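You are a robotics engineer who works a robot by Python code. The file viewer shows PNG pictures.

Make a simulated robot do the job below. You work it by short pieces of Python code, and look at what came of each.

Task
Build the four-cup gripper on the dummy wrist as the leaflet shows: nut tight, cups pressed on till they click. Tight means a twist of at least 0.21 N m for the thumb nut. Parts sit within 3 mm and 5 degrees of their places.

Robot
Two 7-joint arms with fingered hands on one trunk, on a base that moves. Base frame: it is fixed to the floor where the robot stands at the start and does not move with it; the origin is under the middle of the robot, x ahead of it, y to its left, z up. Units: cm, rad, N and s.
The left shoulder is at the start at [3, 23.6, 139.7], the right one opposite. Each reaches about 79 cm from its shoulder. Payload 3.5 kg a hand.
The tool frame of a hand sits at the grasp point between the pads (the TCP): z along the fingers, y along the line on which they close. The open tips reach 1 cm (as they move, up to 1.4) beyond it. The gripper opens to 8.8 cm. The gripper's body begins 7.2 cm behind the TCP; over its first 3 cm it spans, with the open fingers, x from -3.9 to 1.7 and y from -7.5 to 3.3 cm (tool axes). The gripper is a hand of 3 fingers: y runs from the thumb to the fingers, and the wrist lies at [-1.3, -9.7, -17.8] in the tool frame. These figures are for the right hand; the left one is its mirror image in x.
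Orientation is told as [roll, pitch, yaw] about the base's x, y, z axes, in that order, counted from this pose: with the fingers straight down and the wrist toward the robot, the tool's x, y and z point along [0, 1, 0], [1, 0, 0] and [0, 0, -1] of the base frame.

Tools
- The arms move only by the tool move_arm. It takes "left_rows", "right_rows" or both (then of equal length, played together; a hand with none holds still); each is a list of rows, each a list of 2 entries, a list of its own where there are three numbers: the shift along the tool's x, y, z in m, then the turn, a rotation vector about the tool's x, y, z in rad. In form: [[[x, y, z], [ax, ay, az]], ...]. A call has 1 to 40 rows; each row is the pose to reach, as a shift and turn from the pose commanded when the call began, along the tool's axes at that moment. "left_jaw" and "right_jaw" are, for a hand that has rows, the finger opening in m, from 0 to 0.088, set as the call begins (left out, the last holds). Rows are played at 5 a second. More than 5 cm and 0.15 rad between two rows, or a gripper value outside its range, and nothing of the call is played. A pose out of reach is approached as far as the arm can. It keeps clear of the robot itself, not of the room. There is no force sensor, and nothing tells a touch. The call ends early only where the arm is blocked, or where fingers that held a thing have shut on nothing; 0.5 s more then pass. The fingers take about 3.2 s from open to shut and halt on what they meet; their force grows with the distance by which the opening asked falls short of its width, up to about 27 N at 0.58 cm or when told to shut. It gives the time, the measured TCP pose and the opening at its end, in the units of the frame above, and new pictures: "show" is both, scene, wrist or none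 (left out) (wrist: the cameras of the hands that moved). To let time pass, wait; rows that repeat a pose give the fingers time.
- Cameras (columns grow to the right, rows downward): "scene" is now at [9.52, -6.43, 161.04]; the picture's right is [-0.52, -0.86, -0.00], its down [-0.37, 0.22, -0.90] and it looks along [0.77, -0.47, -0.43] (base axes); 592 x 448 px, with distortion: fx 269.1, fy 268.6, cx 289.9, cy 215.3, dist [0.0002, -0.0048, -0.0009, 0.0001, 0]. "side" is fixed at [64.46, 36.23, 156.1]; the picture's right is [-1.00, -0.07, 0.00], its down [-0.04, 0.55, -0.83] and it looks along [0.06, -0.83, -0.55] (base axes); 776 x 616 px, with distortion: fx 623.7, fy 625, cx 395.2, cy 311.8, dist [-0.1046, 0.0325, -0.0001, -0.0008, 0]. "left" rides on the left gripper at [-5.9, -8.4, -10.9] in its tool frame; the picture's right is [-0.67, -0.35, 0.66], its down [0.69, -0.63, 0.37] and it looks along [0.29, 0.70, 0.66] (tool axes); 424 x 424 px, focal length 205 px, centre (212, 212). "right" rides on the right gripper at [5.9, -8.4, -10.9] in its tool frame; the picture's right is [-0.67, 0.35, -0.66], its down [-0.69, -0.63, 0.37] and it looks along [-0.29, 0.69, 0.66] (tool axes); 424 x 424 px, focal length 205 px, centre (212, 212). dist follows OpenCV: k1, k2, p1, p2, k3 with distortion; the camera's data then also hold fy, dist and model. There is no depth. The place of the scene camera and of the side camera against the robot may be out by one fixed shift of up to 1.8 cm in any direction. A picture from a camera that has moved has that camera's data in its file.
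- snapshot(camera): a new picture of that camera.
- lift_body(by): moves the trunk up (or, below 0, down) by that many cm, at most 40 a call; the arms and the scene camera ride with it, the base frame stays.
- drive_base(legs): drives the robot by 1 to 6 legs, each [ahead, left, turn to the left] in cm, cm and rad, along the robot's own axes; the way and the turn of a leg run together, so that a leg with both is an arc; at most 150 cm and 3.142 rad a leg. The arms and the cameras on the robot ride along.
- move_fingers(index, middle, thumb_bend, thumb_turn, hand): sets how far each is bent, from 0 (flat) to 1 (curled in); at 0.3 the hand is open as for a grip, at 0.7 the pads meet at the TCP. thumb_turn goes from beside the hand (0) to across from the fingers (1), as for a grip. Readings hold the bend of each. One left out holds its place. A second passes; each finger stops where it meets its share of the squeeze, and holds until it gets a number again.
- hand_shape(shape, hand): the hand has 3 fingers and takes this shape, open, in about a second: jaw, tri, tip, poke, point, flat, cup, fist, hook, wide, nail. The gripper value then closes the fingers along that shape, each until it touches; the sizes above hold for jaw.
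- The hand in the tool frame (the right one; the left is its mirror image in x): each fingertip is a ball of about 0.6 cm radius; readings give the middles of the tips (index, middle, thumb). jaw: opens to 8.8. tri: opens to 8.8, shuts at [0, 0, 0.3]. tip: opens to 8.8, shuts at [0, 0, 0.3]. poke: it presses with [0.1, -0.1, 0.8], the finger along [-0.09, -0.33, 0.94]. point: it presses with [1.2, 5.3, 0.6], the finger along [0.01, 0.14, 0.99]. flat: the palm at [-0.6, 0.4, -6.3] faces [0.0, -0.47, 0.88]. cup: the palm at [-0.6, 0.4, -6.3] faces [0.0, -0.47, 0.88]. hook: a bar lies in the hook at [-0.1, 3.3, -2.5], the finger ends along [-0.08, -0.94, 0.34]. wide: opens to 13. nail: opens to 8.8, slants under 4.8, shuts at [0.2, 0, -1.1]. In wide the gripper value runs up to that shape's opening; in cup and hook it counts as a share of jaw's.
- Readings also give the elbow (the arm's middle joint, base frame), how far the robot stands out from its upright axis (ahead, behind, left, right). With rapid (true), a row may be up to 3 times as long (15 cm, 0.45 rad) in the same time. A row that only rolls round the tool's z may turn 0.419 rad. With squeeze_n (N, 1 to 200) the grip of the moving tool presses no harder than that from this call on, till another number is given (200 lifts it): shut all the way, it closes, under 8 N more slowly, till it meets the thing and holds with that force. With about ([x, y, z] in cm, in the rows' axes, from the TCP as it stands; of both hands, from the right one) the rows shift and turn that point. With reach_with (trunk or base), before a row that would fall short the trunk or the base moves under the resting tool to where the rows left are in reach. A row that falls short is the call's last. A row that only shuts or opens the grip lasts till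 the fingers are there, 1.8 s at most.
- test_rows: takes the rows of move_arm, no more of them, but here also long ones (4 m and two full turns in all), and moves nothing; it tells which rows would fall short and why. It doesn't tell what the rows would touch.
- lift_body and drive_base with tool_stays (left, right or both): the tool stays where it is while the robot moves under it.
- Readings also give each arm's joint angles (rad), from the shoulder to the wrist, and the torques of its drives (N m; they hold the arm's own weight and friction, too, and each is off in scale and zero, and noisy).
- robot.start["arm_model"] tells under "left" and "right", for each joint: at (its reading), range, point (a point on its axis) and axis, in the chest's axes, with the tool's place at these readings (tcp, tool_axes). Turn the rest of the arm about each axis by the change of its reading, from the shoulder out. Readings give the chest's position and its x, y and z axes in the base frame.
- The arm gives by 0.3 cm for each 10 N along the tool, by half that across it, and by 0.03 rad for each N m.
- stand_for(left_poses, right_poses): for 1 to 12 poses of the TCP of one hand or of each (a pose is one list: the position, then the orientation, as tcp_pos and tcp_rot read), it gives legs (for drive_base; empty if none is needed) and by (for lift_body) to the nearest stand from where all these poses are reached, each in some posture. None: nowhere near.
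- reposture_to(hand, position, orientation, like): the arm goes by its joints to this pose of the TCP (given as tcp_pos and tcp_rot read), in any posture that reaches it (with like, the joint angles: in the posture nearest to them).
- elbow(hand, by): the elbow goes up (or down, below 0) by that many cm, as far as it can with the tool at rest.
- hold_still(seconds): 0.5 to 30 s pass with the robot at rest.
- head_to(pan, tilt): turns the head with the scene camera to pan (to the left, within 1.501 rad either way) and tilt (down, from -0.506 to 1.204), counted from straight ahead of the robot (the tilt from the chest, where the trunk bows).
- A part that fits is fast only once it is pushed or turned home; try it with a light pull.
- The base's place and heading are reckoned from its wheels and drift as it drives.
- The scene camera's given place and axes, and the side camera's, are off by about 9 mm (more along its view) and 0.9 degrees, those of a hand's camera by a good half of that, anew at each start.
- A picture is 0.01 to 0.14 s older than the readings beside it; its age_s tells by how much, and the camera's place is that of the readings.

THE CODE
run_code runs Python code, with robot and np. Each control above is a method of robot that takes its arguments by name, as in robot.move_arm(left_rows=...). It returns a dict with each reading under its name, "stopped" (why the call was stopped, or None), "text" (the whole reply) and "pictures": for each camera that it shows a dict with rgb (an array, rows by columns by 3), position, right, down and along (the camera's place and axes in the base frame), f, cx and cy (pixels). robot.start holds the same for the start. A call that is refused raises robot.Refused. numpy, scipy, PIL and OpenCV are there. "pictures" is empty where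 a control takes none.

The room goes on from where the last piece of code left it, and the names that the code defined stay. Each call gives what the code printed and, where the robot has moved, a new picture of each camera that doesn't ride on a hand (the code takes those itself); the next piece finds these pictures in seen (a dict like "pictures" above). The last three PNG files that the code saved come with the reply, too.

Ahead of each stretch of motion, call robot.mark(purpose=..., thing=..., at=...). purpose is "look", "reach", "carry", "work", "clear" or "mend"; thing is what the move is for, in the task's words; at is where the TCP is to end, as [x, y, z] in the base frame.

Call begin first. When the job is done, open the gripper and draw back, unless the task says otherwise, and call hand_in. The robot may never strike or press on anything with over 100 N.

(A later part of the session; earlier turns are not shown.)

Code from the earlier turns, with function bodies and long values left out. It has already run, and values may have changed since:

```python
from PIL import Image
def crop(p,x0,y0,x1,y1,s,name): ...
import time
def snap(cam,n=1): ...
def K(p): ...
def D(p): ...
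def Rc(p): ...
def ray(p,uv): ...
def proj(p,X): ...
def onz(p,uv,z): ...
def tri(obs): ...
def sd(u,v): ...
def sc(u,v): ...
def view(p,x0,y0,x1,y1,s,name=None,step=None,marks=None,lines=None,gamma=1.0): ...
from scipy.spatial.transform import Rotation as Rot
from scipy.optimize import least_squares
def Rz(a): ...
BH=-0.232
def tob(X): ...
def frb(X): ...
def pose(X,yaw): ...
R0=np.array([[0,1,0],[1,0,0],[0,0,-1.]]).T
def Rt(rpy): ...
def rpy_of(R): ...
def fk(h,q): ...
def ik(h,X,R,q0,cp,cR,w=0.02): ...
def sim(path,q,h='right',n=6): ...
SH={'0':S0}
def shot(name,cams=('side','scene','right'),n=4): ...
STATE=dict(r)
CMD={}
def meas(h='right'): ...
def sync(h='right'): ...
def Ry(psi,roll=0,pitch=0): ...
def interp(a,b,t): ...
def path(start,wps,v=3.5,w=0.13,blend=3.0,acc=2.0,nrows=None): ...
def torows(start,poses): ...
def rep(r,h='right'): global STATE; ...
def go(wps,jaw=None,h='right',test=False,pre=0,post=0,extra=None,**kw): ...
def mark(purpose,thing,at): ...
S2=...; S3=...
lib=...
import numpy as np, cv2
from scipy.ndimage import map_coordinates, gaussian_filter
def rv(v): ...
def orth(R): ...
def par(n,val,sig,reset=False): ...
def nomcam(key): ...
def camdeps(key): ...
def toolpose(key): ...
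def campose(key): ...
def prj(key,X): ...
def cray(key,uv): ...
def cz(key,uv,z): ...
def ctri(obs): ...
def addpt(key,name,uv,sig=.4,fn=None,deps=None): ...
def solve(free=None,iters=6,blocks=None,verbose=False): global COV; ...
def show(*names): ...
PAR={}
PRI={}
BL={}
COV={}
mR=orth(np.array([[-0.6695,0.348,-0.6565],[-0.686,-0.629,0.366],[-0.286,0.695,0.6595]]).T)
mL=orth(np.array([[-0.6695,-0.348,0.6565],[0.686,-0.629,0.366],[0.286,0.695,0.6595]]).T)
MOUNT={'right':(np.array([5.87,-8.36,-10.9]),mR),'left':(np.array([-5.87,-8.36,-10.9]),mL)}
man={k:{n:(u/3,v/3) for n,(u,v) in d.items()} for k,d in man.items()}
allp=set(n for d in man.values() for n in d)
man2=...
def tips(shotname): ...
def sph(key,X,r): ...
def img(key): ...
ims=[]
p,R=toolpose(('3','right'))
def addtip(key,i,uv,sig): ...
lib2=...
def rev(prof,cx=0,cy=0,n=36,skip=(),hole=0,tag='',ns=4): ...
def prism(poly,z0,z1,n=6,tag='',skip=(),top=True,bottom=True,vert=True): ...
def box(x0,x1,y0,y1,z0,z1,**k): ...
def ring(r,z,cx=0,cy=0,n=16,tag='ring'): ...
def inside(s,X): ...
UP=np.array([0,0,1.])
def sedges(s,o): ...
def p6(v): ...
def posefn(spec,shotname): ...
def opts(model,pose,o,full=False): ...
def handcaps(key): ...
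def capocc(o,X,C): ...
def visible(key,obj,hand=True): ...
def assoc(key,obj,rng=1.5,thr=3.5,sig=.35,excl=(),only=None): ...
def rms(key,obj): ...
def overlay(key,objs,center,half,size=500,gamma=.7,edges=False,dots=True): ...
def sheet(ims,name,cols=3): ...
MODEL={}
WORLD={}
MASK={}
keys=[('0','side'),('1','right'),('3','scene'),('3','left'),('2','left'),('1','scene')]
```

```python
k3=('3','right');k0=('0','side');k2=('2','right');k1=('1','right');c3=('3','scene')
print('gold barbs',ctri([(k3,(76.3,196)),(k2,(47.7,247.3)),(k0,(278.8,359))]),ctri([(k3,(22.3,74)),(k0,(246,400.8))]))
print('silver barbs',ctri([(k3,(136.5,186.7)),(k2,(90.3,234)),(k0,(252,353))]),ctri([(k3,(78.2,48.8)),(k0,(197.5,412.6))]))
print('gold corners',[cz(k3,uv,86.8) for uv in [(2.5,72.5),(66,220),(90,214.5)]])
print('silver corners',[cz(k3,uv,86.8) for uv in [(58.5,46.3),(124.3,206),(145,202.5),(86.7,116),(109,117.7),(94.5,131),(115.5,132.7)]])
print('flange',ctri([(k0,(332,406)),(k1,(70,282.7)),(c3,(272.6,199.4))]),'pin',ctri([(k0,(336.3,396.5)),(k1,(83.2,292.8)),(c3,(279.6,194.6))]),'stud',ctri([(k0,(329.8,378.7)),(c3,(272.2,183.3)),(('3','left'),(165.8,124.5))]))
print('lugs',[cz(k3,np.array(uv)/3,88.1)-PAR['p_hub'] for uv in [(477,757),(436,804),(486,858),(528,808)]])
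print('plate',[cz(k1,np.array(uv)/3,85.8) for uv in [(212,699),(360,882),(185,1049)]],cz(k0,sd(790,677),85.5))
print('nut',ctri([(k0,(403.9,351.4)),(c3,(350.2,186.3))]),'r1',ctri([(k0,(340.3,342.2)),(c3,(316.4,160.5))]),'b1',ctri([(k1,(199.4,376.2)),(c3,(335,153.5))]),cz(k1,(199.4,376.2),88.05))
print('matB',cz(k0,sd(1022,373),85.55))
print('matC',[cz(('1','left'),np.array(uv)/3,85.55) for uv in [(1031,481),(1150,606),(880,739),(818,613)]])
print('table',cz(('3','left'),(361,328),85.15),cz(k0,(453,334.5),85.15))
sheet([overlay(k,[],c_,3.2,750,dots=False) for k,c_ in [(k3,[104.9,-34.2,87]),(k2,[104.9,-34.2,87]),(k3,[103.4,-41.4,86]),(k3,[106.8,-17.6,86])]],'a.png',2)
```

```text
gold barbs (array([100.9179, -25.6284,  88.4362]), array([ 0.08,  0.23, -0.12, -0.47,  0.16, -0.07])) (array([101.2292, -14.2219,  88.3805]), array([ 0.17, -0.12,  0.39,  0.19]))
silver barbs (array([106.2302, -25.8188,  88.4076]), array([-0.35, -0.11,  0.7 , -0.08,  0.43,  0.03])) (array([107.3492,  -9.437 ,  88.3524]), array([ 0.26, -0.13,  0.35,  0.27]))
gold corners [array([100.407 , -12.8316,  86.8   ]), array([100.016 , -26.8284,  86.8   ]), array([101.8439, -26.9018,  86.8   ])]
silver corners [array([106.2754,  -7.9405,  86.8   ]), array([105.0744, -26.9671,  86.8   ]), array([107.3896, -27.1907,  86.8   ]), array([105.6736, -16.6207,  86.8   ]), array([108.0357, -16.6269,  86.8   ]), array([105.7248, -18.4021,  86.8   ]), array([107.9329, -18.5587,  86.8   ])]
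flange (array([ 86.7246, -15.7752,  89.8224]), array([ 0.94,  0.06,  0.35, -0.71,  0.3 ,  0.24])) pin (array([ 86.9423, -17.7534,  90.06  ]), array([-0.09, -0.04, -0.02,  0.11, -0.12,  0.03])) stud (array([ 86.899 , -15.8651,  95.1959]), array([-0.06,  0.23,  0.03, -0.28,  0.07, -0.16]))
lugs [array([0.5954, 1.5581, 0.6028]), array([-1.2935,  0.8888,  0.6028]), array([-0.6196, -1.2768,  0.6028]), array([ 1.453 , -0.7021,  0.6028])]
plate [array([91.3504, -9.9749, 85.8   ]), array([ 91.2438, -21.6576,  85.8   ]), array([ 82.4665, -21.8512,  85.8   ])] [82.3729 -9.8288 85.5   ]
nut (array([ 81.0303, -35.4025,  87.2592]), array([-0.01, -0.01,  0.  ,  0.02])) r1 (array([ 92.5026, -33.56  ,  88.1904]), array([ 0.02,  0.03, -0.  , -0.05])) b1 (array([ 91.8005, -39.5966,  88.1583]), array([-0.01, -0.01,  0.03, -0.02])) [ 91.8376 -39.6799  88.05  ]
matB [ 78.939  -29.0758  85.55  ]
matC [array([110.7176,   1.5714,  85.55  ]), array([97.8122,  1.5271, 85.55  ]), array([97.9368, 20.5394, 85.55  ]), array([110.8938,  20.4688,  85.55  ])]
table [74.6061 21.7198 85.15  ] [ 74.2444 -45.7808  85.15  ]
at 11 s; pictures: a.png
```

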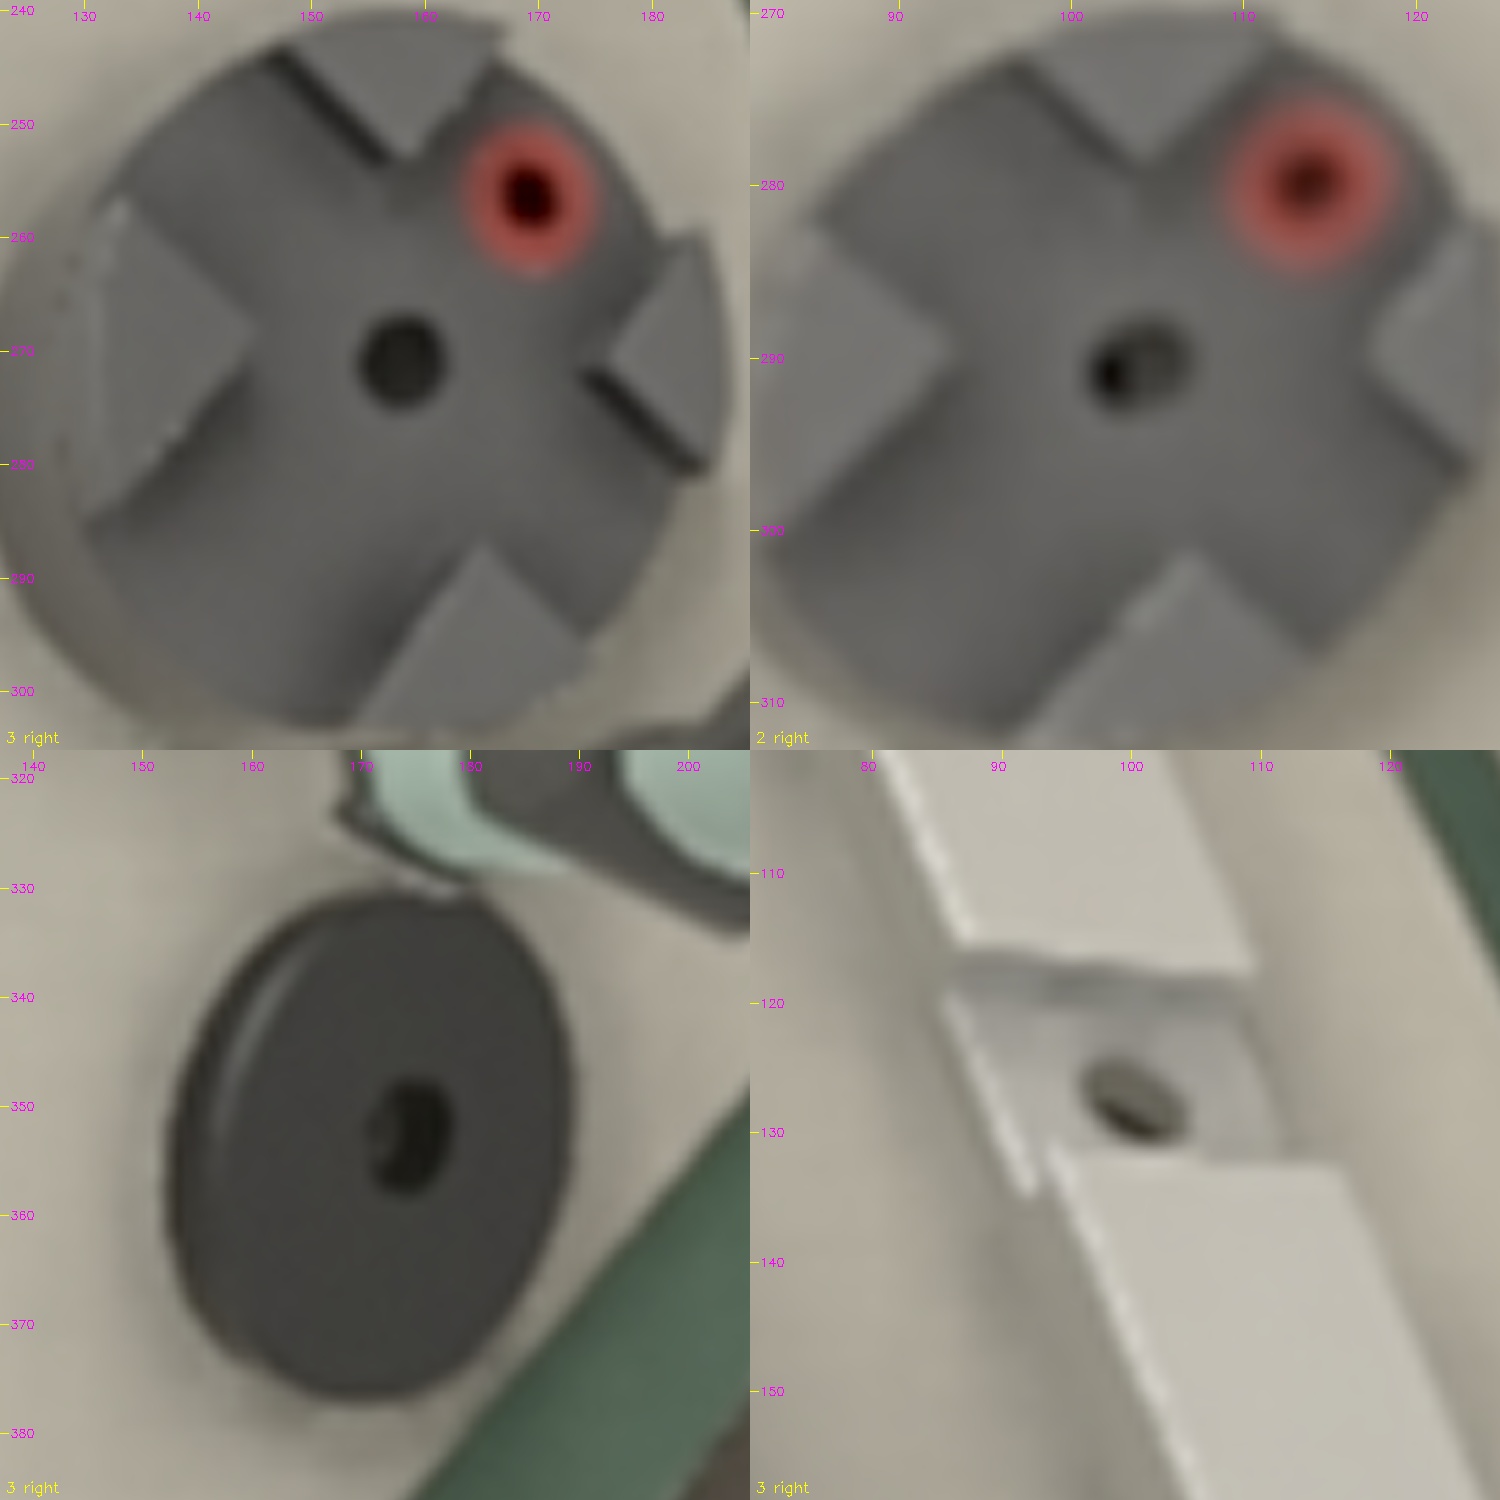

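```python
def m_mat(s): return [box(-s[0],s[0],-s[1],s[1],-s[2],0,n=[8,20,8,20] if s[1]>15 else 10,vert=False)]
def m_table(s): return [box(0,55,0,s[0],-s[1],0,n=[25,1,10,30],skip=(1,),vert=False)]
def m_dummy(s):
    hx,hy,t,rp,zf0,rf,zf,rs,zs,rt,zt,rpin,dpin,hpin=s
    return [box(-hx,hx,-hy,hy,0,t,n=9,tag='pl',vert=False),rev([(rp,t),(rp,zf0)],tag='xpost',skip=(1,)),rev([(rf,zf0),(rf,zf)],tag='fl',n=48,ns=1),rev([(rs,zf),(rs,zs)],tag='xst',n=8,skip=(0,1),ns=6),rev([(rt,zs),(rt,zt-.1),(rt-.1,zt)],tag='th',n=10,skip=(0,'s1'),ns=3),rev([(rpin,zf),(rpin,zf+hpin)],0,-dpin,n=10,tag='pin',ns=2)]
def m_hub(s):
    r,h,H,a,b,rh,d,rr=s;S=[rev([(r,0),(r,h)],n=48,tag='body',ns=3),ring(rh,h,tag='hole'),ring(rr,h,d,0,n=12,tag='red')]
    for sx in(1,-1):
        for sy in(1,-1):
            a0=np.arcsin(a/r);a1=np.arccos(b/r);P=[(b,a)]+[(r*np.cos(t),r*np.sin(t)) for t in np.linspace(a0,a1,4)];P=np.array(P)*[sx,sy]
            if sx*sy<0: P=np.vstack([P[:1],P[:0:-1]])
            S.append(prism(P,h-.05,H,n=[4,2,2,2,4],tag='lug%d%d'%(sx,sy),bottom=False,vert=False))
    S+=[prism(np.array([(b+.1,a+.1)]+[((r+.04)*np.cos(t),(r+.04)*np.sin(t)) for t in np.linspace(np.arcsin(a/r),np.arccos(b/r),5)])[::sx*sy]*[sx,sy],h-.06,h+.1,n=1,tag='xo',top=False,bottom=False,vert=False) for sx in(1,-1) for sy in(1,-1)]
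    return S
def m_washer(s): return [rev([(s[0]-.04,0),(s[0],.04),(s[0],s[1]-.04),(s[0]-.04,s[1])],tag='body',ns=1,skip=(0,3,'s0','s2')),ring(s[2],s[1],tag='hole')]
def barb(y,H,rx,rb,zt,nm): return [rev([(rx,H),(rx,H+.3)],0,y,n=12,tag='xhex',ns=1),rev([(rb,H+.3),(rb,zt-.15),(rb-.12,zt)],0,y,n=10,tag='xbarb',ns=2,skip=('s1',))]
def m_silver(s):
    w,L,H,n,hn,rh,yb,zt=s
    return [box(-w,w,-L,L,0,hn,n=[3,16,3,16],top=False,vert=False,tag='lo'),box(-w,w,n,L,hn-.03,H,n=[4,9,3,9],bottom=False,vert=False,tag='A'),box(-w,w,-L,-n,hn-.03,H,n=[3,9,4,9],bottom=False,vert=False,tag='B'),ring(rh,hn,tag='hole')]+barb(yb,H,.75,.4,zt,'A')+barb(-yb,H,.75,.4,zt,'B')
def m_gold(s):
    w,L,H,n,hn,rh,yb,zt=s
    return [box(-w,w,-L,L,hn,H,n=[3,16,3,16],bottom=False,vert=False,tag='hi'),box(-w,w,n,L,0,hn+.03,n=[3,8,3,8],top=False,vert=False,tag='A',skip=(0,)),box(-w,w,-L,-n,0,hn+.03,n=[3,8,3,8],top=False,vert=False,tag='B',skip=(2,)),ring(rh,H,tag='hole')]+barb(yb,H,.75,.28,zt,'A')+barb(-yb,H,.75,.28,zt,'B')
def m_nut(s): return [rev([(s[3],0),(s[3],s[1])],tag='xcol',n=12,ns=1),rev([(s[0],s[1]),(s[0],s[2])],tag='body',ns=2),ring(s[4],s[2],tag='hole')]
def m_cup(s):
    rs,z1,r2,z2,z2b,r3,z3,r4,z4,zh=s
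    return [rev([(rs,0),(rs,z1),(r2,z2),(r2,z2b),(r3,z3),(r4,z4-.06),(r4,z4)],tag='',n=32,ns=2,skip=(1,4,'s5'))]
MODEL.update(matA=m_mat,matB=m_mat,matC=m_mat,matT=m_table,dummy=m_dummy,hub=m_hub,washer=m_washer,silver=m_silver,gold=m_gold,nut=m_nut,red=m_cup,blue=m_cup)
Z=85.55;FL=[3,3,3,.3,1e-6,1e-6];FR=[3,3,3,1e-6,1e-6,1e-6]
for n,v,sg in [('matA',[6.5,21.05,.4],[.5,.5,.1]),('matB',[9,5.97,.4],[.5,.5,.1]),('matC',[6.47,9.47,.4],[.5,.5,.1]),('matT',[67.5,3],[1,1]),('dummy',[4.45,5.95,.5,2.3,3.7,3.13,4.65,.28,8.7,.3,10.05,.2,1.93,.7],[.2,.2,.15,1e-6,.2,.2,.3,1e-6,1e-6,.05,.2,.03,.1,.2]),('hub',[2.85,1.95,2.55,1.17,.97,.36,1.92,.25],.15),('washer',[1.8,.9,.36],.15),('silver',[1.12,9.6,1.3,.95,.7,.36,8.2,2.85],.15),('gold',[.9,7,1.35,1.17,.7,.36,5.7,2.85],[.15,.15,.15,1e-6,1e-6,.1,.15,.15]),('nut',[1.45,.6,1.7,.7,.33],[.15,.3,.2,1e-6,.1]),('red',[.8,1.1,1.7,2.05,2.15,1.15,2.6,1.7,3.3,2.6],[.15,.1,.15,.15,.15,.1,.1,.15,.2,.2]),('blue',[.65,1.1,1.2,2.05,2.15,.8,2.6,1.2,3.3,2.6],[.15,.1,.15,.15,.15,.1,.1,.15,.2,.2])]: par('s_'+n,v,sg,True)
for n,v,sg in [('matA',[104.96,-22.98,Z,-.005],FL),('matB',[87.23,-36.06,Z,-.118],FL),('matC',[104.34,11.03,Z,-.005],FL),('matT',[74.24,-45.9,Z-.4,-.005],FL),('dummy',[86.88,-15.83,Z-.4,-.005],FL),('hub',[104.91,-34.19,Z,.38],FL),('washer',[103.4,-41.43,Z,0],FR),('silver',[106.8,-17.6,Z,-.068],FL),('gold',[101.08,-19.9,Z,-.027],FL),('nut',[81.03,-35.4,Z,0],FR),('r1',[92.5,-33.56,Z,0],FR),('r2',[85.9,-38.9,Z,0],FR),('b1',[91.8,-39.6,Z,0],FR),('b2',[86.58,-33.0,Z,0],FR)]: par('o_'+n,v+[0,0],sg,True)
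W0={n:({'r':'red','b':'blue'}[n[0]] if len(n)==2 else n,'o_'+n) for n in ['matA','matB','matC','matT','dummy','hub','washer','silver','gold','nut','r1','r2','b1','b2']}
for s_ in '0123': WORLD[s_]=dict(W0)
def tie(name,f,deps): BL[(('tie',''),'tie',name)]=dict(deps=deps,f=lambda:np.atleast_1d(f()),sig=1,c=1e9)
for n in ['matB','matC','hub','washer','silver','gold','nut','r1','r2','b1','b2']:
    tie('z'+n,lambda n=n:(PAR['o_'+n][2]-PAR['o_matA'][2])/.005,['o_'+n,'o_matA'])
tie('zT',lambda:np.array([PAR['o_matT'][2]-PAR['o_dummy'][2]]+[PAR['o_matA'][2]-PAR['s_mat'+c][2]-PAR['o_matT'][2] for c in 'ABC'])/.005,['o_matT','o_dummy','o_matA','s_matA','s_matB','s_matC'])
tie('pin',lambda:(PAR['s_hub'][6]-PAR['s_dummy'][12])/.005,['s_hub','s_dummy'])
def objpt(key,obj,name,uv,loc,sig=.25):
    model,spec=WORLD[key[0]][obj];pf,pd=posefn(spec,key[0])
    def fn():
        p,R=pf();return p+R@loc(PAR['s_'+model])
    addpt(key,obj+'.'+name,np.array(uv,float),sig,fn=fn,deps=pd+['s_'+model])
LA=lambda s:np.array([0,s[6],s[7]]);LB=lambda s:np.array([0,-s[6],s[7]]);LH=lambda s:np.array([0,0,s[9]])
for key,ob,nm,uv,lc in [(k3,'gold','B',(76.3,196),LB),(k2,'gold','B',(47.7,247),LB),(k0,'gold','B',(278.8,359),LB),(k3,'gold','A',(22.3,74),LA),(k0,'gold','A',(246,400.8),LA),(k3,'silver','B',(136.5,186.7),LB),(k0,'silver','B',(252,353),LB),(k3,'silver','A',(78.2,48.8),LA),(k0,'silver','A',(197.5,412.6),LA),(k0,'r1','h',(340.3,342.2),LH),(k0,'b2','h',(370.3,350.1),LH),(k1,'b2','h',(150.2,381.7),LH),(k1,'b1','h',(199.4,376.2),LH)]: objpt(key,ob,nm,uv,lc)
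KEYS=[k0,k1,k2,k3,c3,('1','scene'),('2','scene'),('3','left'),('2','left'),('1','left')]
MASK[('1','scene')]=[]
t=time.time()
for rng in (1.6,1.2):
    for k in KEYS:
        for ob in W0: assoc(k,ob,rng)
    solve(iters=3);print(time.time()-t)
show(*[n for n in PAR if n[:2] in('m_','k_','d_','o_','s_')])
for k in KEYS: print(k,{ob:rms(k,ob) for ob in W0 if rms(k,ob)})
al=list(W0)
sheet([overlay(k,al,c_,h_,700) for k,c_,h_ in [(k3,[104.2,-37,87],7.5),(k0,[104.2,-37,87],6),(k3,[104,-19,86],9),(k0,[104,-19,86],10)]],'a.png',2)
sheet([overlay(k,al,c_,h_,700) for k,c_,h_ in [(k0,[86.9,-15.8,89],7.5),(k1,[86.9,-15.8,86],9),(k0,[87,-36,87],8),(c3,[87,-36,87],9)]],'b.png',2)
```

```text
7.697861671447754
15.010771751403809
m_right [ 0.4049  0.2797 -0.074   0.0012  0.002  -0.0019] +- [0.061 0.054 0.068 0.002 0.002 0.002]
k_right [ 0.0002 -0.4794 -0.2425 -0.0011] +- [0.002 0.334 0.278 0.001]
d_1_right [-0.1093  0.0528  0.0534 -0.0033  0.0005 -0.0016] +- [0.044 0.044 0.045 0.001 0.001 0.001]
d_2_right [ 0.0911 -0.0327 -0.059   0.0023  0.0009  0.0014] +- [0.05  0.046 0.045 0.001 0.002 0.001]
m_side [-1.468   0.063   0.6774 -0.0059  0.0016  0.0066] +- [0.15  0.111 0.263 0.002 0.002 0.001]
k_side [ 0.0001  0.2064 -0.008  -0.0003] +- [0.002 0.938 0.963 0.002]
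m_scene [-0.2523  0.5751  1.7956  0.002  -0.0165  0.0146] +- [0.136 0.106 0.194 0.002 0.002 0.002]
k_scene [-0.0001 -0.1802 -0.151  -0.0013] +- [0.002 0.375 0.402 0.002]
d_1_scene [-0.0103 -0.0119 -0.0097  0.     -0.0002  0.    ] +- [0.056 0.06  0.055 0.001 0.001 0.001]
d_3_right [ 0.0244 -0.0444  0.0042  0.001  -0.0003 -0.0001] +- [0.048 0.046 0.046 0.001 0.002 0.001]
m_left [ 0.0819 -0.2954 -0.1421  0.0035  0.0009 -0.0002] +- [0.095 0.101 0.101 0.002 0.002 0.002]
k_left [-0.0047 -1.4878 -0.7359 -0.0016] +- [0.002 0.307 0.277 0.001]
d_3_left [ 0.0289 -0.0231  0.1004 -0.0013  0.0001 -0.0017] +- [0.053 0.052 0.053 0.001 0.001 0.001]
d_1_left [ 0.0005  0.0119 -0.0705  0.0021  0.0009  0.0003] +- [0.067 0.066 0.058 0.002 0.002 0.001]
d_3_scene [ 0.0151  0.0133  0.0007  0.     -0.      0.0002] +- [0.056 0.058 0.057 0.001 0.001 0.001]
d_2_left [-0.0404  0.0358 -0.0241  0.0005  0.002   0.0013] +- [0.053 0.052 0.051 0.001 0.001 0.001]
d_2_scene [-0.0032 -0.0017  0.0039  0.0001  0.0001 -0.0003] +- [0.056 0.06  0.055 0.001 0.001 0.001]
s_matA [ 6.4621 20.9788  0.569 ] +- [0.013 0.035 0.014]
s_matB [8.9518 5.9938 0.5715] +- [0.017 0.017 0.014]
s_matC [6.3904 9.4849 0.5714] +- [0.015 0.017 0.014]
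s_matT [67.648   2.4568] +- [0.109 0.041]
s_dummy [ 4.4817  5.9861  0.5032  2.3     3.6715  3.165   4.6879  0.28    8.7     0.3417 10.121   0.2295  1.9046  0.6854] +- [0.012 0.014 0.025 0.    0.025 0.008 0.021 0.    0.    0.016 0.051 0.015 0.018 0.063]
s_hub [2.8731 1.779  2.4548 1.2078 0.9375 0.3925 1.9049 0.2858] +- [0.008 0.022 0.02  0.009 0.008 0.012 0.018 0.016]
s_washer [1.7669 0.8593 0.4076] +- [0.007 0.025 0.012]
s_silver [1.2145 9.5173 1.1766 0.9434 0.5975 0.4049 8.2202 2.6527] +- [0.006 0.021 0.014 0.013 0.028 0.014 0.022 0.023]
s_gold [0.901  6.9883 1.1825 1.17   0.7    0.4101 5.717  2.6512] +- [0.004 0.016 0.015 0.    0.    0.009 0.016 0.023]
s_nut [1.4792 0.7334 1.5333 0.7    0.3678] +- [0.019 0.06  0.051 0.    0.034]
s_red [0.7927 0.9425 1.744  1.7485 1.8995 1.1887 2.4705 1.7656 3.0922 2.5323] +- [0.023 0.064 0.019 0.049 0.097 0.072 0.074 0.012 0.031 0.059]
s_blue [0.6595 0.8914 1.2459 1.7152 1.8463 0.7498 2.5263 1.2336 3.1165 2.4772] +- [0.018 0.049 0.014 0.057 0.089 0.061 0.07  0.009 0.029 0.043]
o_matA [104.8715 -22.9025  85.7866  -0.006    0.       0.    ] +- [0.065 0.054 0.079 0.002 0.    0.   ]
o_matB [ 87.2967 -36.047   85.7839  -0.1159   0.       0.    ] +- [0.068 0.069 0.079 0.002 0.    0.   ]
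o_matC [104.1553  11.0032  85.7867  -0.0048   0.       0.    ] +- [0.069 0.06  0.079 0.002 0.    0.   ]
o_matT [ 74.2369 -46.0008  85.2142  -0.0044   0.       0.    ] +- [0.082 0.092 0.08  0.002 0.    0.   ]
o_dummy [ 86.9035 -15.8407  85.2117  -0.0032   0.       0.    ] +- [0.054 0.054 0.08  0.003 0.    0.   ]
o_hub [104.8926 -34.1467  85.7892   0.3575   0.       0.    ] +- [0.073 0.061 0.079 0.003 0.    0.   ]
o_washer [103.3385 -41.3075  85.7875   0.       0.       0.    ] +- [0.08  0.07  0.079 0.    0.    0.   ]
o_silver [106.7789 -17.6063  85.786   -0.0611   0.       0.    ] +- [0.064 0.052 0.079 0.002 0.    0.   ]
o_gold [101.0679 -19.8965  85.7901  -0.0238   0.       0.    ] +- [0.06  0.051 0.079 0.002 0.    0.   ]
o_nut [ 81.0406 -35.3621  85.7865   0.       0.       0.    ] +- [0.072 0.091 0.079 0.    0.    0.   ]
o_r1 [ 92.5054 -33.5708  85.7868   0.       0.       0.    ] +- [0.068 0.068 0.079 0.    0.    0.   ]
o_r2 [ 85.8579 -38.8421  85.7869   0.       0.       0.    ] +- [0.072 0.077 0.079 0.    0.    0.   ]
o_b1 [ 91.8169 -39.5742  85.7867   0.       0.       0.    ] +- [0.073 0.074 0.079 0.    0.    0.   ]
o_b2 [ 86.5542 -32.935   85.787    0.       0.       0.    ] +- [0.065 0.067 0.079 0.    0.    0.   ]
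('0', 'side') {'matA': (64, 0.15), 'matB': (46, 0.22), 'matC': (59, 0.23), 'matT': (79, 0.23), 'dummy': (126, 0.12), 'hub': (118, 0.14), 'washer': (56, 0.16), 'silver': (80, 0.2), 'gold': (66, 0.11), 'nut': (69, 0.4), 'r1': (70, 0.26), 'r2': (69, 0.16), 'b1': (66, 0.21), 'b2': (66, 0.17)}
('1', 'right') {'matA': (41, 0.18), 'matB': (14, 0.33), 'matC': (30, 0.15), 'matT': (8, 0.18), 'dummy': (109, 0.27), 'hub': (68, 0.2), 'silver': (78, 0.18), 'gold': (64, 0.18), 'r1': (23, 0.23), 'r2': (40, 0.23), 'b1': (73, 0.18), 'b2': (66, 0.2)}
('2', 'right') {'matA': (45, 0.14), 'matB': (11, 0.12), 'matC': (17, 0.21), 'matT': (5, 0.54), 'hub': (119, 0.14), 'washer': (54, 0.07), 'silver': (71, 0.12), 'gold': (54, 0.14), 'b1': (6, 0.37)}
('3', 'right') {'matA': (45, 0.1), 'matB': (9, 0.09), 'matT': (3, 0.54), 'hub': (122, 0.1), 'washer': (55, 0.13), 'silver': (77, 0.14), 'gold': (72, 0.19)}
('3', 'scene') {'matA': (55, 0.12), 'matB': (35, 0.22), 'matC': (38, 0.12), 'matT': (83, 0.19), 'dummy': (111, 0.16), 'hub': (112, 0.15), 'washer': (47, 0.19), 'silver': (74, 0.13), 'gold': (63, 0.1), 'nut': (58, 0.18), 'r1': (70, 0.13), 'r2': (70, 0.15), 'b1': (68, 0.16), 'b2': (72, 0.11)}
('1', 'scene') {'matA': (51, 0.11), 'matB': (38, 0.09), 'matC': (39, 0.1), 'matT': (87, 0.14), 'dummy': (98, 0.16), 'hub': (39, 0.18), 'washer': (51, 0.11), 'silver': (72, 0.12), 'gold': (60, 0.1), 'nut': (56, 0.13), 'r1': (67, 0.14), 'r2': (63, 0.15), 'b1': (70, 0.13), 'b2': (70, 0.08)}
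('2', 'scene') {'matA': (56, 0.1), 'matB': (38, 0.11), 'matC': (36, 0.14), 'matT': (92, 0.17), 'dummy': (100, 0.15), 'hub': (106, 0.16), 'washer': (51, 0.1), 'silver': (68, 0.14), 'gold': (60, 0.11), 'nut': (56, 0.16), 'r1': (68, 0.21), 'r2': (66, 0.14), 'b1': (72, 0.14), 'b2': (71, 0.09)}
('3', 'left') {'matA': (14, 0.26), 'matB': (39, 0.26), 'matC': (25, 0.17), 'matT': (71, 0.47), 'dummy': (125, 0.16), 'hub': (76, 0.4), 'washer': (43, 0.44), 'gold': (7, 0.24), 'nut': (65, 0.27), 'r1': (49, 0.48), 'r2': (61, 0.37), 'b1': (58, 0.35), 'b2': (59, 0.38)}
('2', 'left') {'matA': (26, 0.39), 'matB': (35, 0.31), 'matC': (15, 0.16), 'matT': (75, 0.29), 'dummy': (108, 0.17), 'hub': (63, 0.3), 'washer': (28, 0.39), 'silver': (9, 0.16), 'gold': (7, 0.25), 'nut': (60, 0.25), 'r1': (68, 0.44), 'r2': (68, 0.47), 'b1': (61, 0.38), 'b2': (64, 0.25)}
('1', 'left') {'matA': (14, 0.1), 'matC': (39, 0.16), 'matT': (12, 0.55), 'silver': (10, 0.26)}
at 11 s; pictures: a.png, b.png
```

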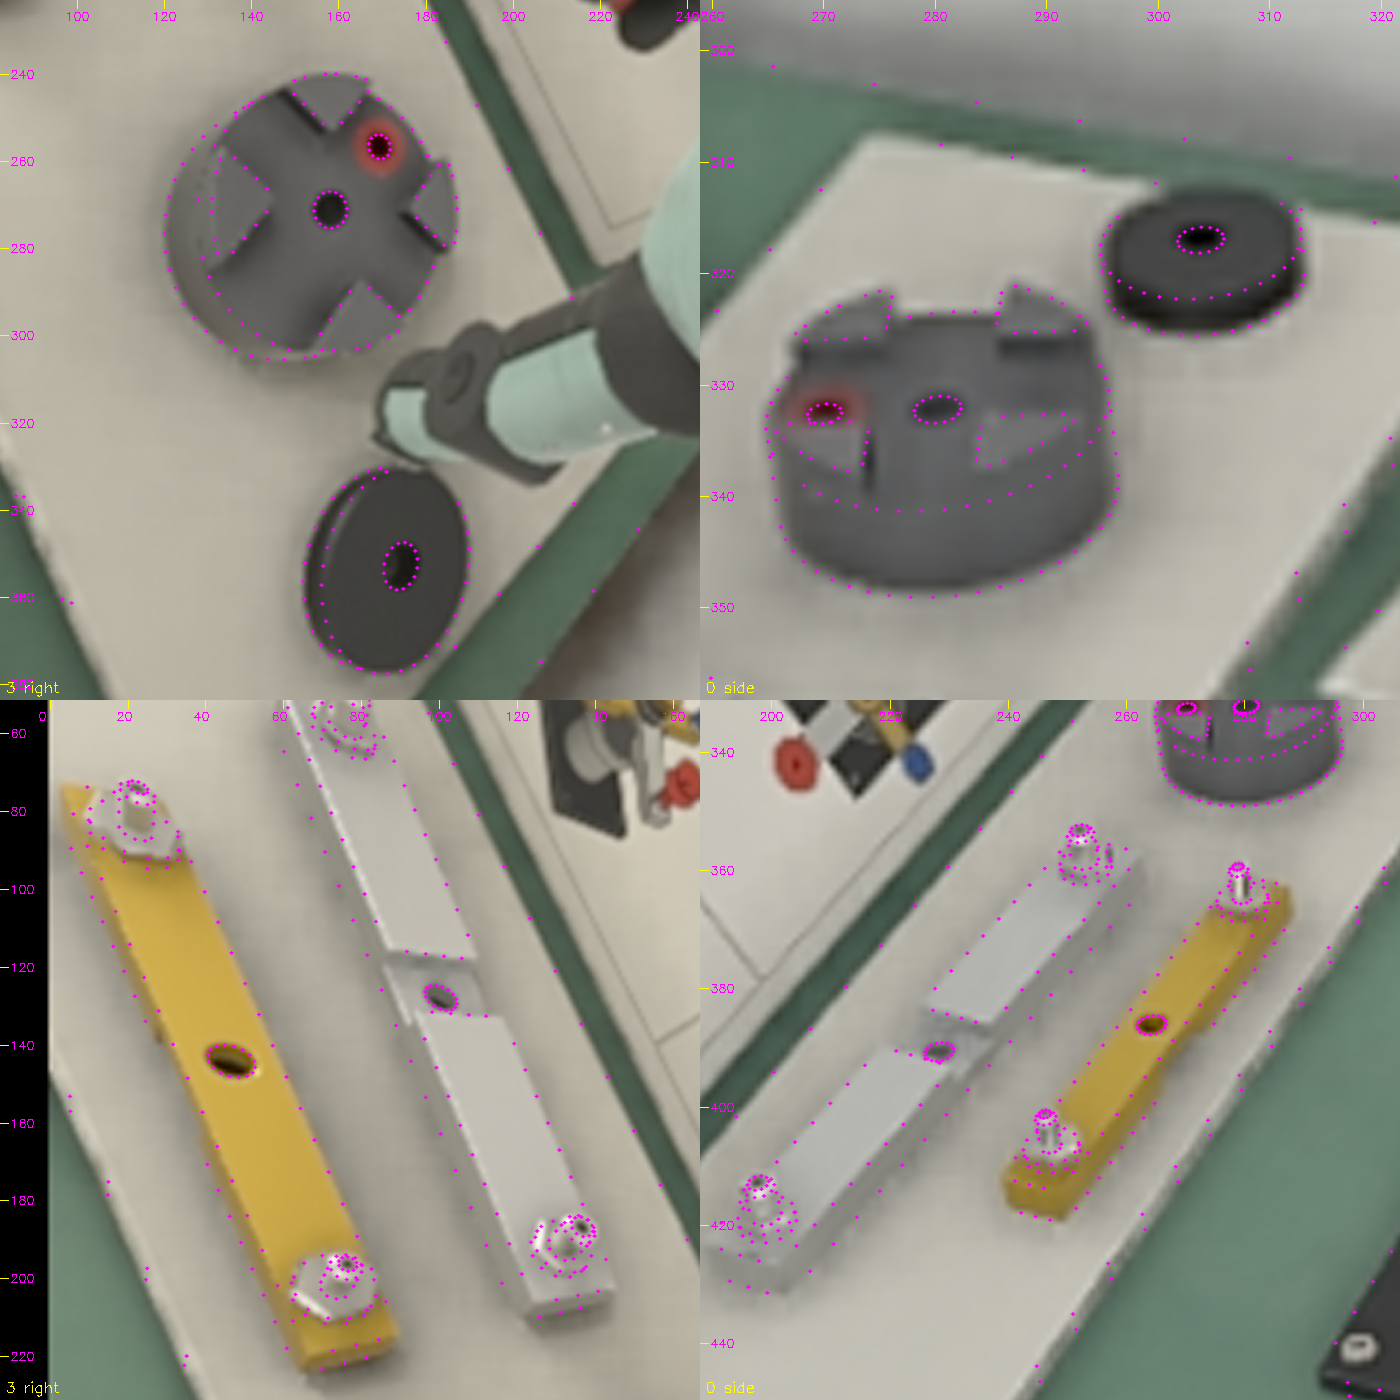

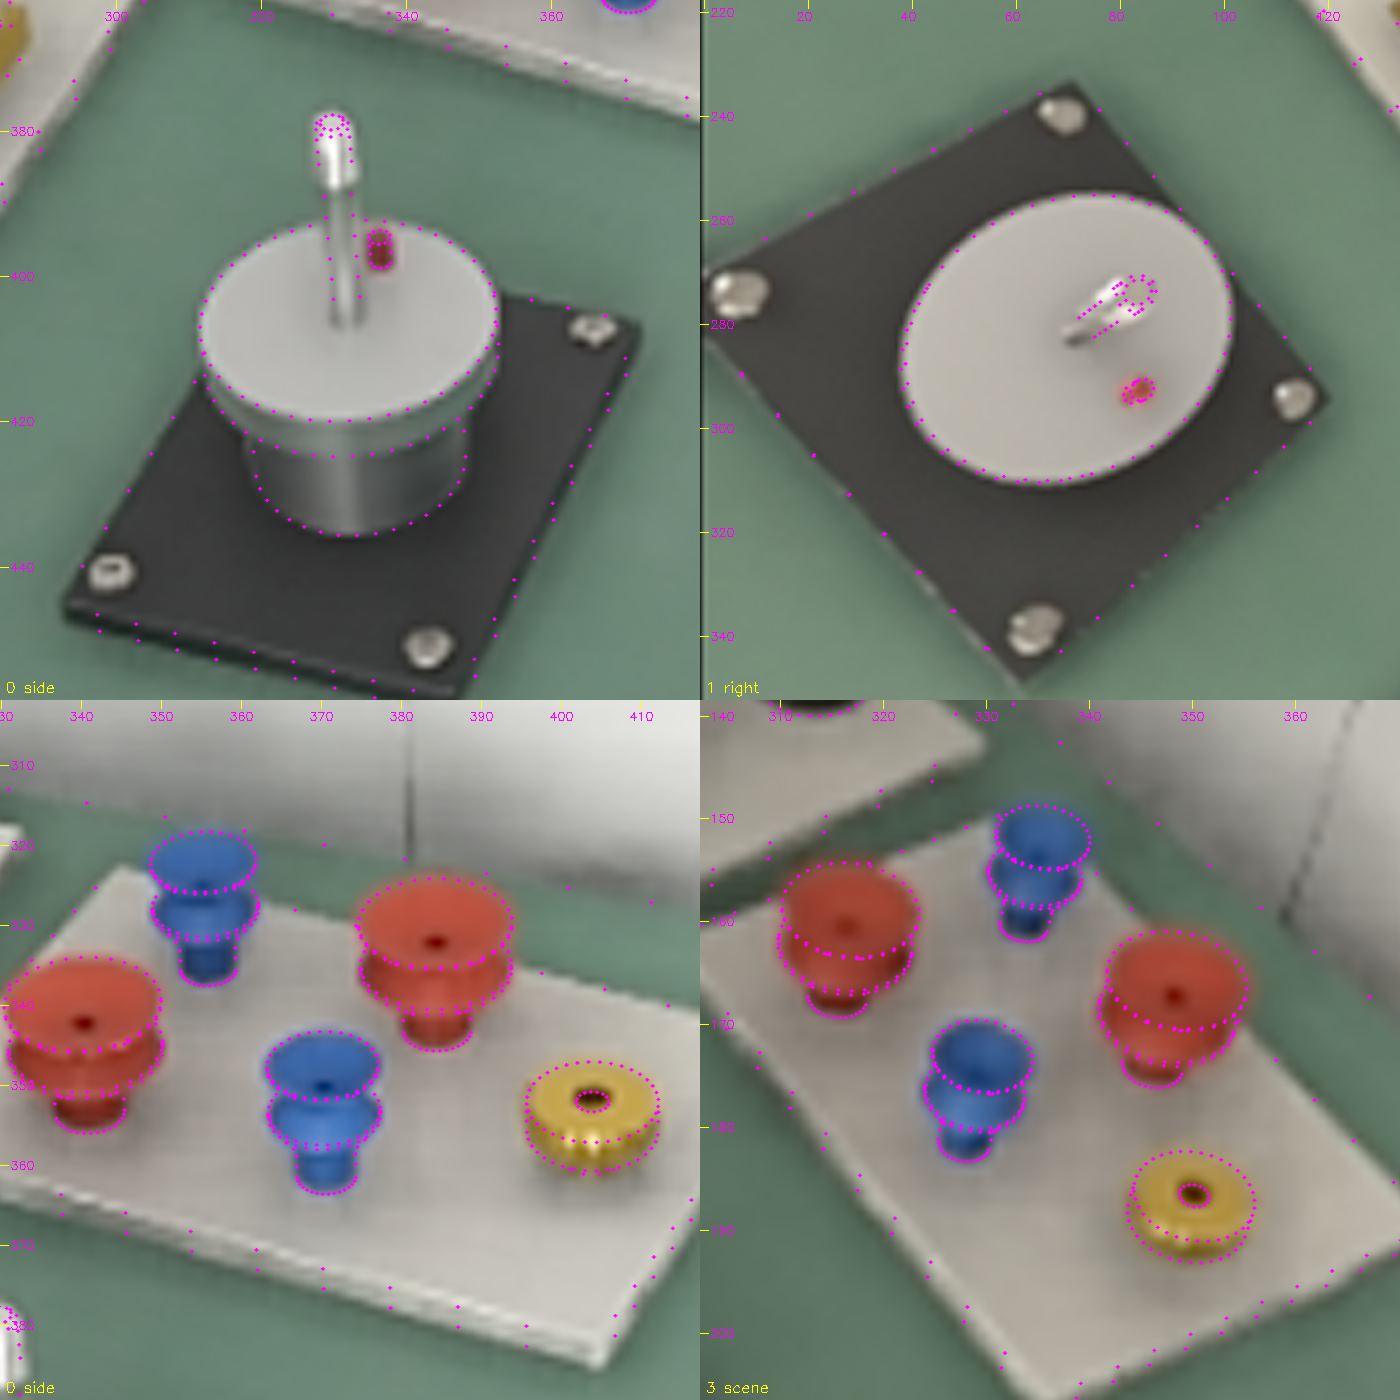

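```python
for n in list(PRI):
    if n.startswith('d_'): PRI[n]=(PRI[n][0],np.array([.09]*3+[.0025]*3))
lib=lib.replace("[.07]*3+[.002]*3","[.09]*3+[.0025]*3");exec(lib)
for k in [k for k in BL if k[1]=='pt' and k[2] in('mat1','mat2','mat3','mat4','mat5','mat6','mBFL','mBFR','tFR','gold','silver','hub','hred','washer','b2')]: BL.pop(k)
for k in KEYS:
    for ob in W0: assoc(k,ob,1.1,sig=.6 if k[1]=='left' else .35)
solve(iters=4);show('m_right','o_hub','o_dummy','s_dummy','d_1_right','d_2_right','d_3_right')
print(toolpose(k3)[0],tob(meas()[0]),tob(CMD['right'][0]))
def B(u,v,z,psi,roll=0,pitch=0): return (frb([u,v,z]),Ry(psi,roll,pitch))
def testw(wps,**kw):
    poses=path(CMD['right'],wps,nrows=40,blend=0)
    print(robot.test_rows(right_rows=torows(CMD['right'],poses))['text'])
for g in (26,32):
    testw([B(104.9,-34.1,87.3,g),B(104.9,-34.1,93,g),B(95,-24,98,g-40),B(86.9,-15.8,98,g-110.7),B(86.9,-15.8,91.3,g-110.7),B(86.9,-15.8,91.3,g-120)])
```

```text
m_right [ 0.3991  0.2855 -0.0627  0.0011  0.0023 -0.0022] +- [0.063 0.057 0.07  0.002 0.002 0.002]
o_hub [104.8927 -34.1438  85.7894   0.3575   0.       0.    ] +- [0.081 0.07  0.088 0.004 0.    0.   ]
o_dummy [ 86.8997 -15.8339  85.2165  -0.0027   0.       0.    ] +- [0.062 0.062 0.089 0.003 0.    0.   ]
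s_dummy [ 4.4841  5.9887  0.5101  2.3     3.6742  3.1657  4.6868  0.28    8.7     0.3589 10.1128  0.2283  1.901   0.7026] +- [0.013 0.016 0.028 0.    0.028 0.008 0.024 0.    0.    0.017 0.059 0.016 0.018 0.071]
d_1_right [-0.1132  0.068   0.0705 -0.004   0.0006 -0.0015] +- [0.054 0.054 0.056 0.002 0.002 0.001]
d_2_right [ 0.1095 -0.0531 -0.0787  0.0029  0.0014  0.0013] +- [0.062 0.058 0.056 0.002 0.002 0.001]
d_3_right [ 0.0246 -0.0467  0.0051  0.0011 -0.0006 -0.0001] +- [0.059 0.057 0.057 0.002 0.002 0.001]
[104.9    -34.4963  94.8495] [104.8392 -34.4478  94.81  ] [105.  -34.6  94.5]
every row is in reach
right fingertips at the last pose, as now bent (base frame): [[80.2, -39.3, 91.0], [78.8, -38.9, 91.1], [82.2, -31.2, 91.2]]
every row is in reach
right fingertips at the last pose, as now bent (base frame): [[80.6, -39.3, 91.0], [79.2, -39.0, 91.1], [81.7, -31.1, 91.2]]
at 11 s; pictures: scene, side
```

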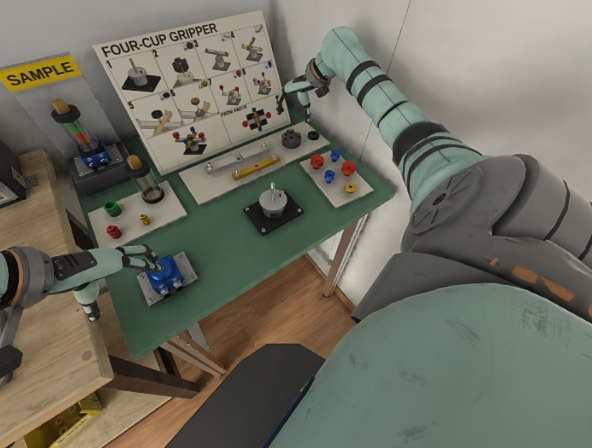

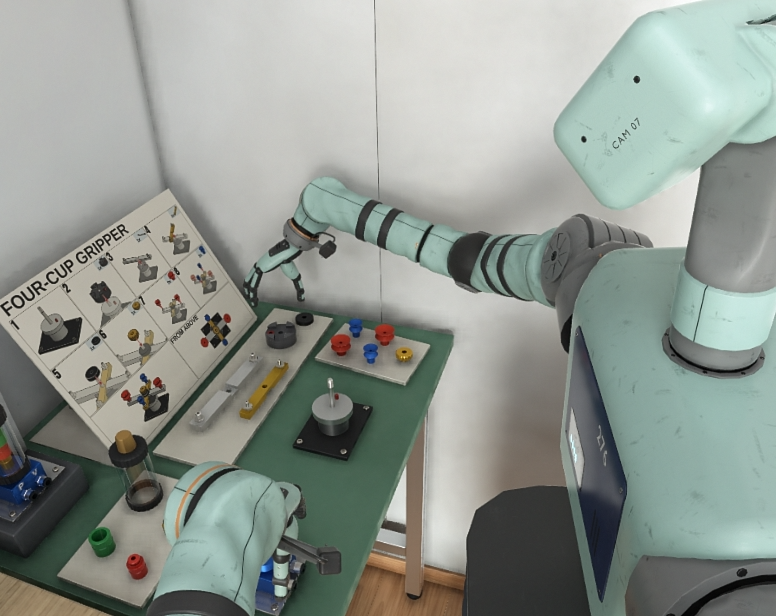

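```python
CUR=dict(W0);NS=[3]
def psi_of(R): return np.degrees(np.arctan2(R[1,1],R[0,1]))
def tilt_of(R): 
    z=R[:,2]*np.sign(R[2,2]);return np.degrees(z[:2]).round(2)
def look(cams=('right','side','scene'),n=3,skip=(),quiet=False):
    NS[0]+=1;s=str(NS[0]);d=shot(s,cams,n);d['state']=dict(STATE);d['cmd']=CMD['right'];WORLD[s]=dict(CUR)
    fitcams(s,skip,quiet);return s
def fitcams(s,skip=(),quiet=False):
    d=SH[s];st=d['state'];W=WORLD[s];cams=[c for c in('right','scene','left') if c in d]
    stat=[o for o in W if not isinstance(W[o][1],tuple) and o not in skip]
    pm,Rm=tob(st['right_tcp_pos']),Rz(-BH)@Rt(st['right_tcp_rot']);key=(s,'right');camdeps(key)
    def f():
        p,R=toolpose(key);return np.r_[(p-pm)/.09,Rot.from_matrix(R@Rm.T).as_rotvec()/.0025]
    BL[(key,'tcp','')]=dict(deps=['d_%s_right'%s],f=f,sig=1,c=3)
    for rng in(3,1.2):
        for c_ in cams:
            for ob in stat: assoc((s,c_),ob,rng if c_=='right' else min(rng,1.6),sig=.6 if c_=='left' else .35)
        solve(free=['d_%s_%s'%(s,c_) for c_ in cams],blocks=lambda k:k[0][0]==s and(k[1]=='tcp' or k[2] in stat),iters=5)
    p,R=toolpose(key)
    if not quiet:
        print('shot',s,'tool',p.round(3),'psi %.2f'%psi_of(R),'tilt',tilt_of(R),'tool-cmd',(p-tob(d['cmd'][0])).round(3),'tool-meas',(p-pm).round(3),'d',PAR['d_%s_right'%s],'sd',COV['d_%s_right'%s][:3])
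        print('   ',{ob:rms(key,ob) for ob in stat if rms(key,ob)})
def opose(s,ob): return posefn(WORLD[s][ob][1],s)[0]()
def intool(s,ob,loc=(0,0,0)):
    p,R=toolpose((s,'right'));q,Q=opose(s,ob);return R.T@(q+Q@loc-p)
p,R=toolpose(k3);CMD['right']=(frb([p[0],p[1],94.7]),Ry(26))
def grasp_pose(X,z,psi,dx=-.1,dy=0):
    R=Rz(-BH)@Ry(psi);p=np.array([X[0],X[1],z])-R@[dx,dy,0];return B(*p,psi)
g=grasp_pose(PAR['o_hub'],87.3,28)
mark('reach','hub',g[0])
r=go([g],v=2.2)
s=look();print(intool(s,'hub'))
sheet([overlay((s,c_),['hub'],[104.9,-34.1,87.5],6,600) for c_ in('right','side','scene')],'a.png')
```

```text
t 12.0 stop None | B [104.92 -33.96  87.29] rp [0.0, -0.005] psi 27.79 open 6.96 | meas-cmd [ 0.07  0.1  -0.01] [ 0.001 -0.005 -0.004]
   q [0.443, 0.895, 0.171, 0.951, 1.56, -1.335, -0.414] tau [7.89, 12.18, 3.58, 2.79, 0.27, 0.37, -0.04] elb [ 68.8 -31.7 105.7] chest [43.4, 0.03, 121.96] tips [[0.62, 4.2, 0.46], [-0.89, 4.14, 0.19], [-0.01, -4.25, 0.18]]
   TEXT ["right joints allow a turn about the tool's z of: [2.443, -0.349]"]
shot 4 tool [104.97  -33.989  87.399] psi 27.76 tilt [-0.21 -0.1 ] tool-cmd [0.124 0.067 0.099] tool-meas [ 0.052 -0.032  0.109] d [ 0.0817  0.0637  0.0979 -0.0022 -0.002  -0.0001] sd [0.0033 0.0058 0.0056]
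    {'matA': (41, 0.11), 'matB': (6, 0.12), 'matT': (7, 0.81), 'hub': (18, 0.28), 'washer': (57, 0.25), 'silver': (60, 0.16), 'gold': (66, 0.31)}
[-0.1009 -0.147   1.6092]
at 12 s; pictures: scene, side, a.png
```

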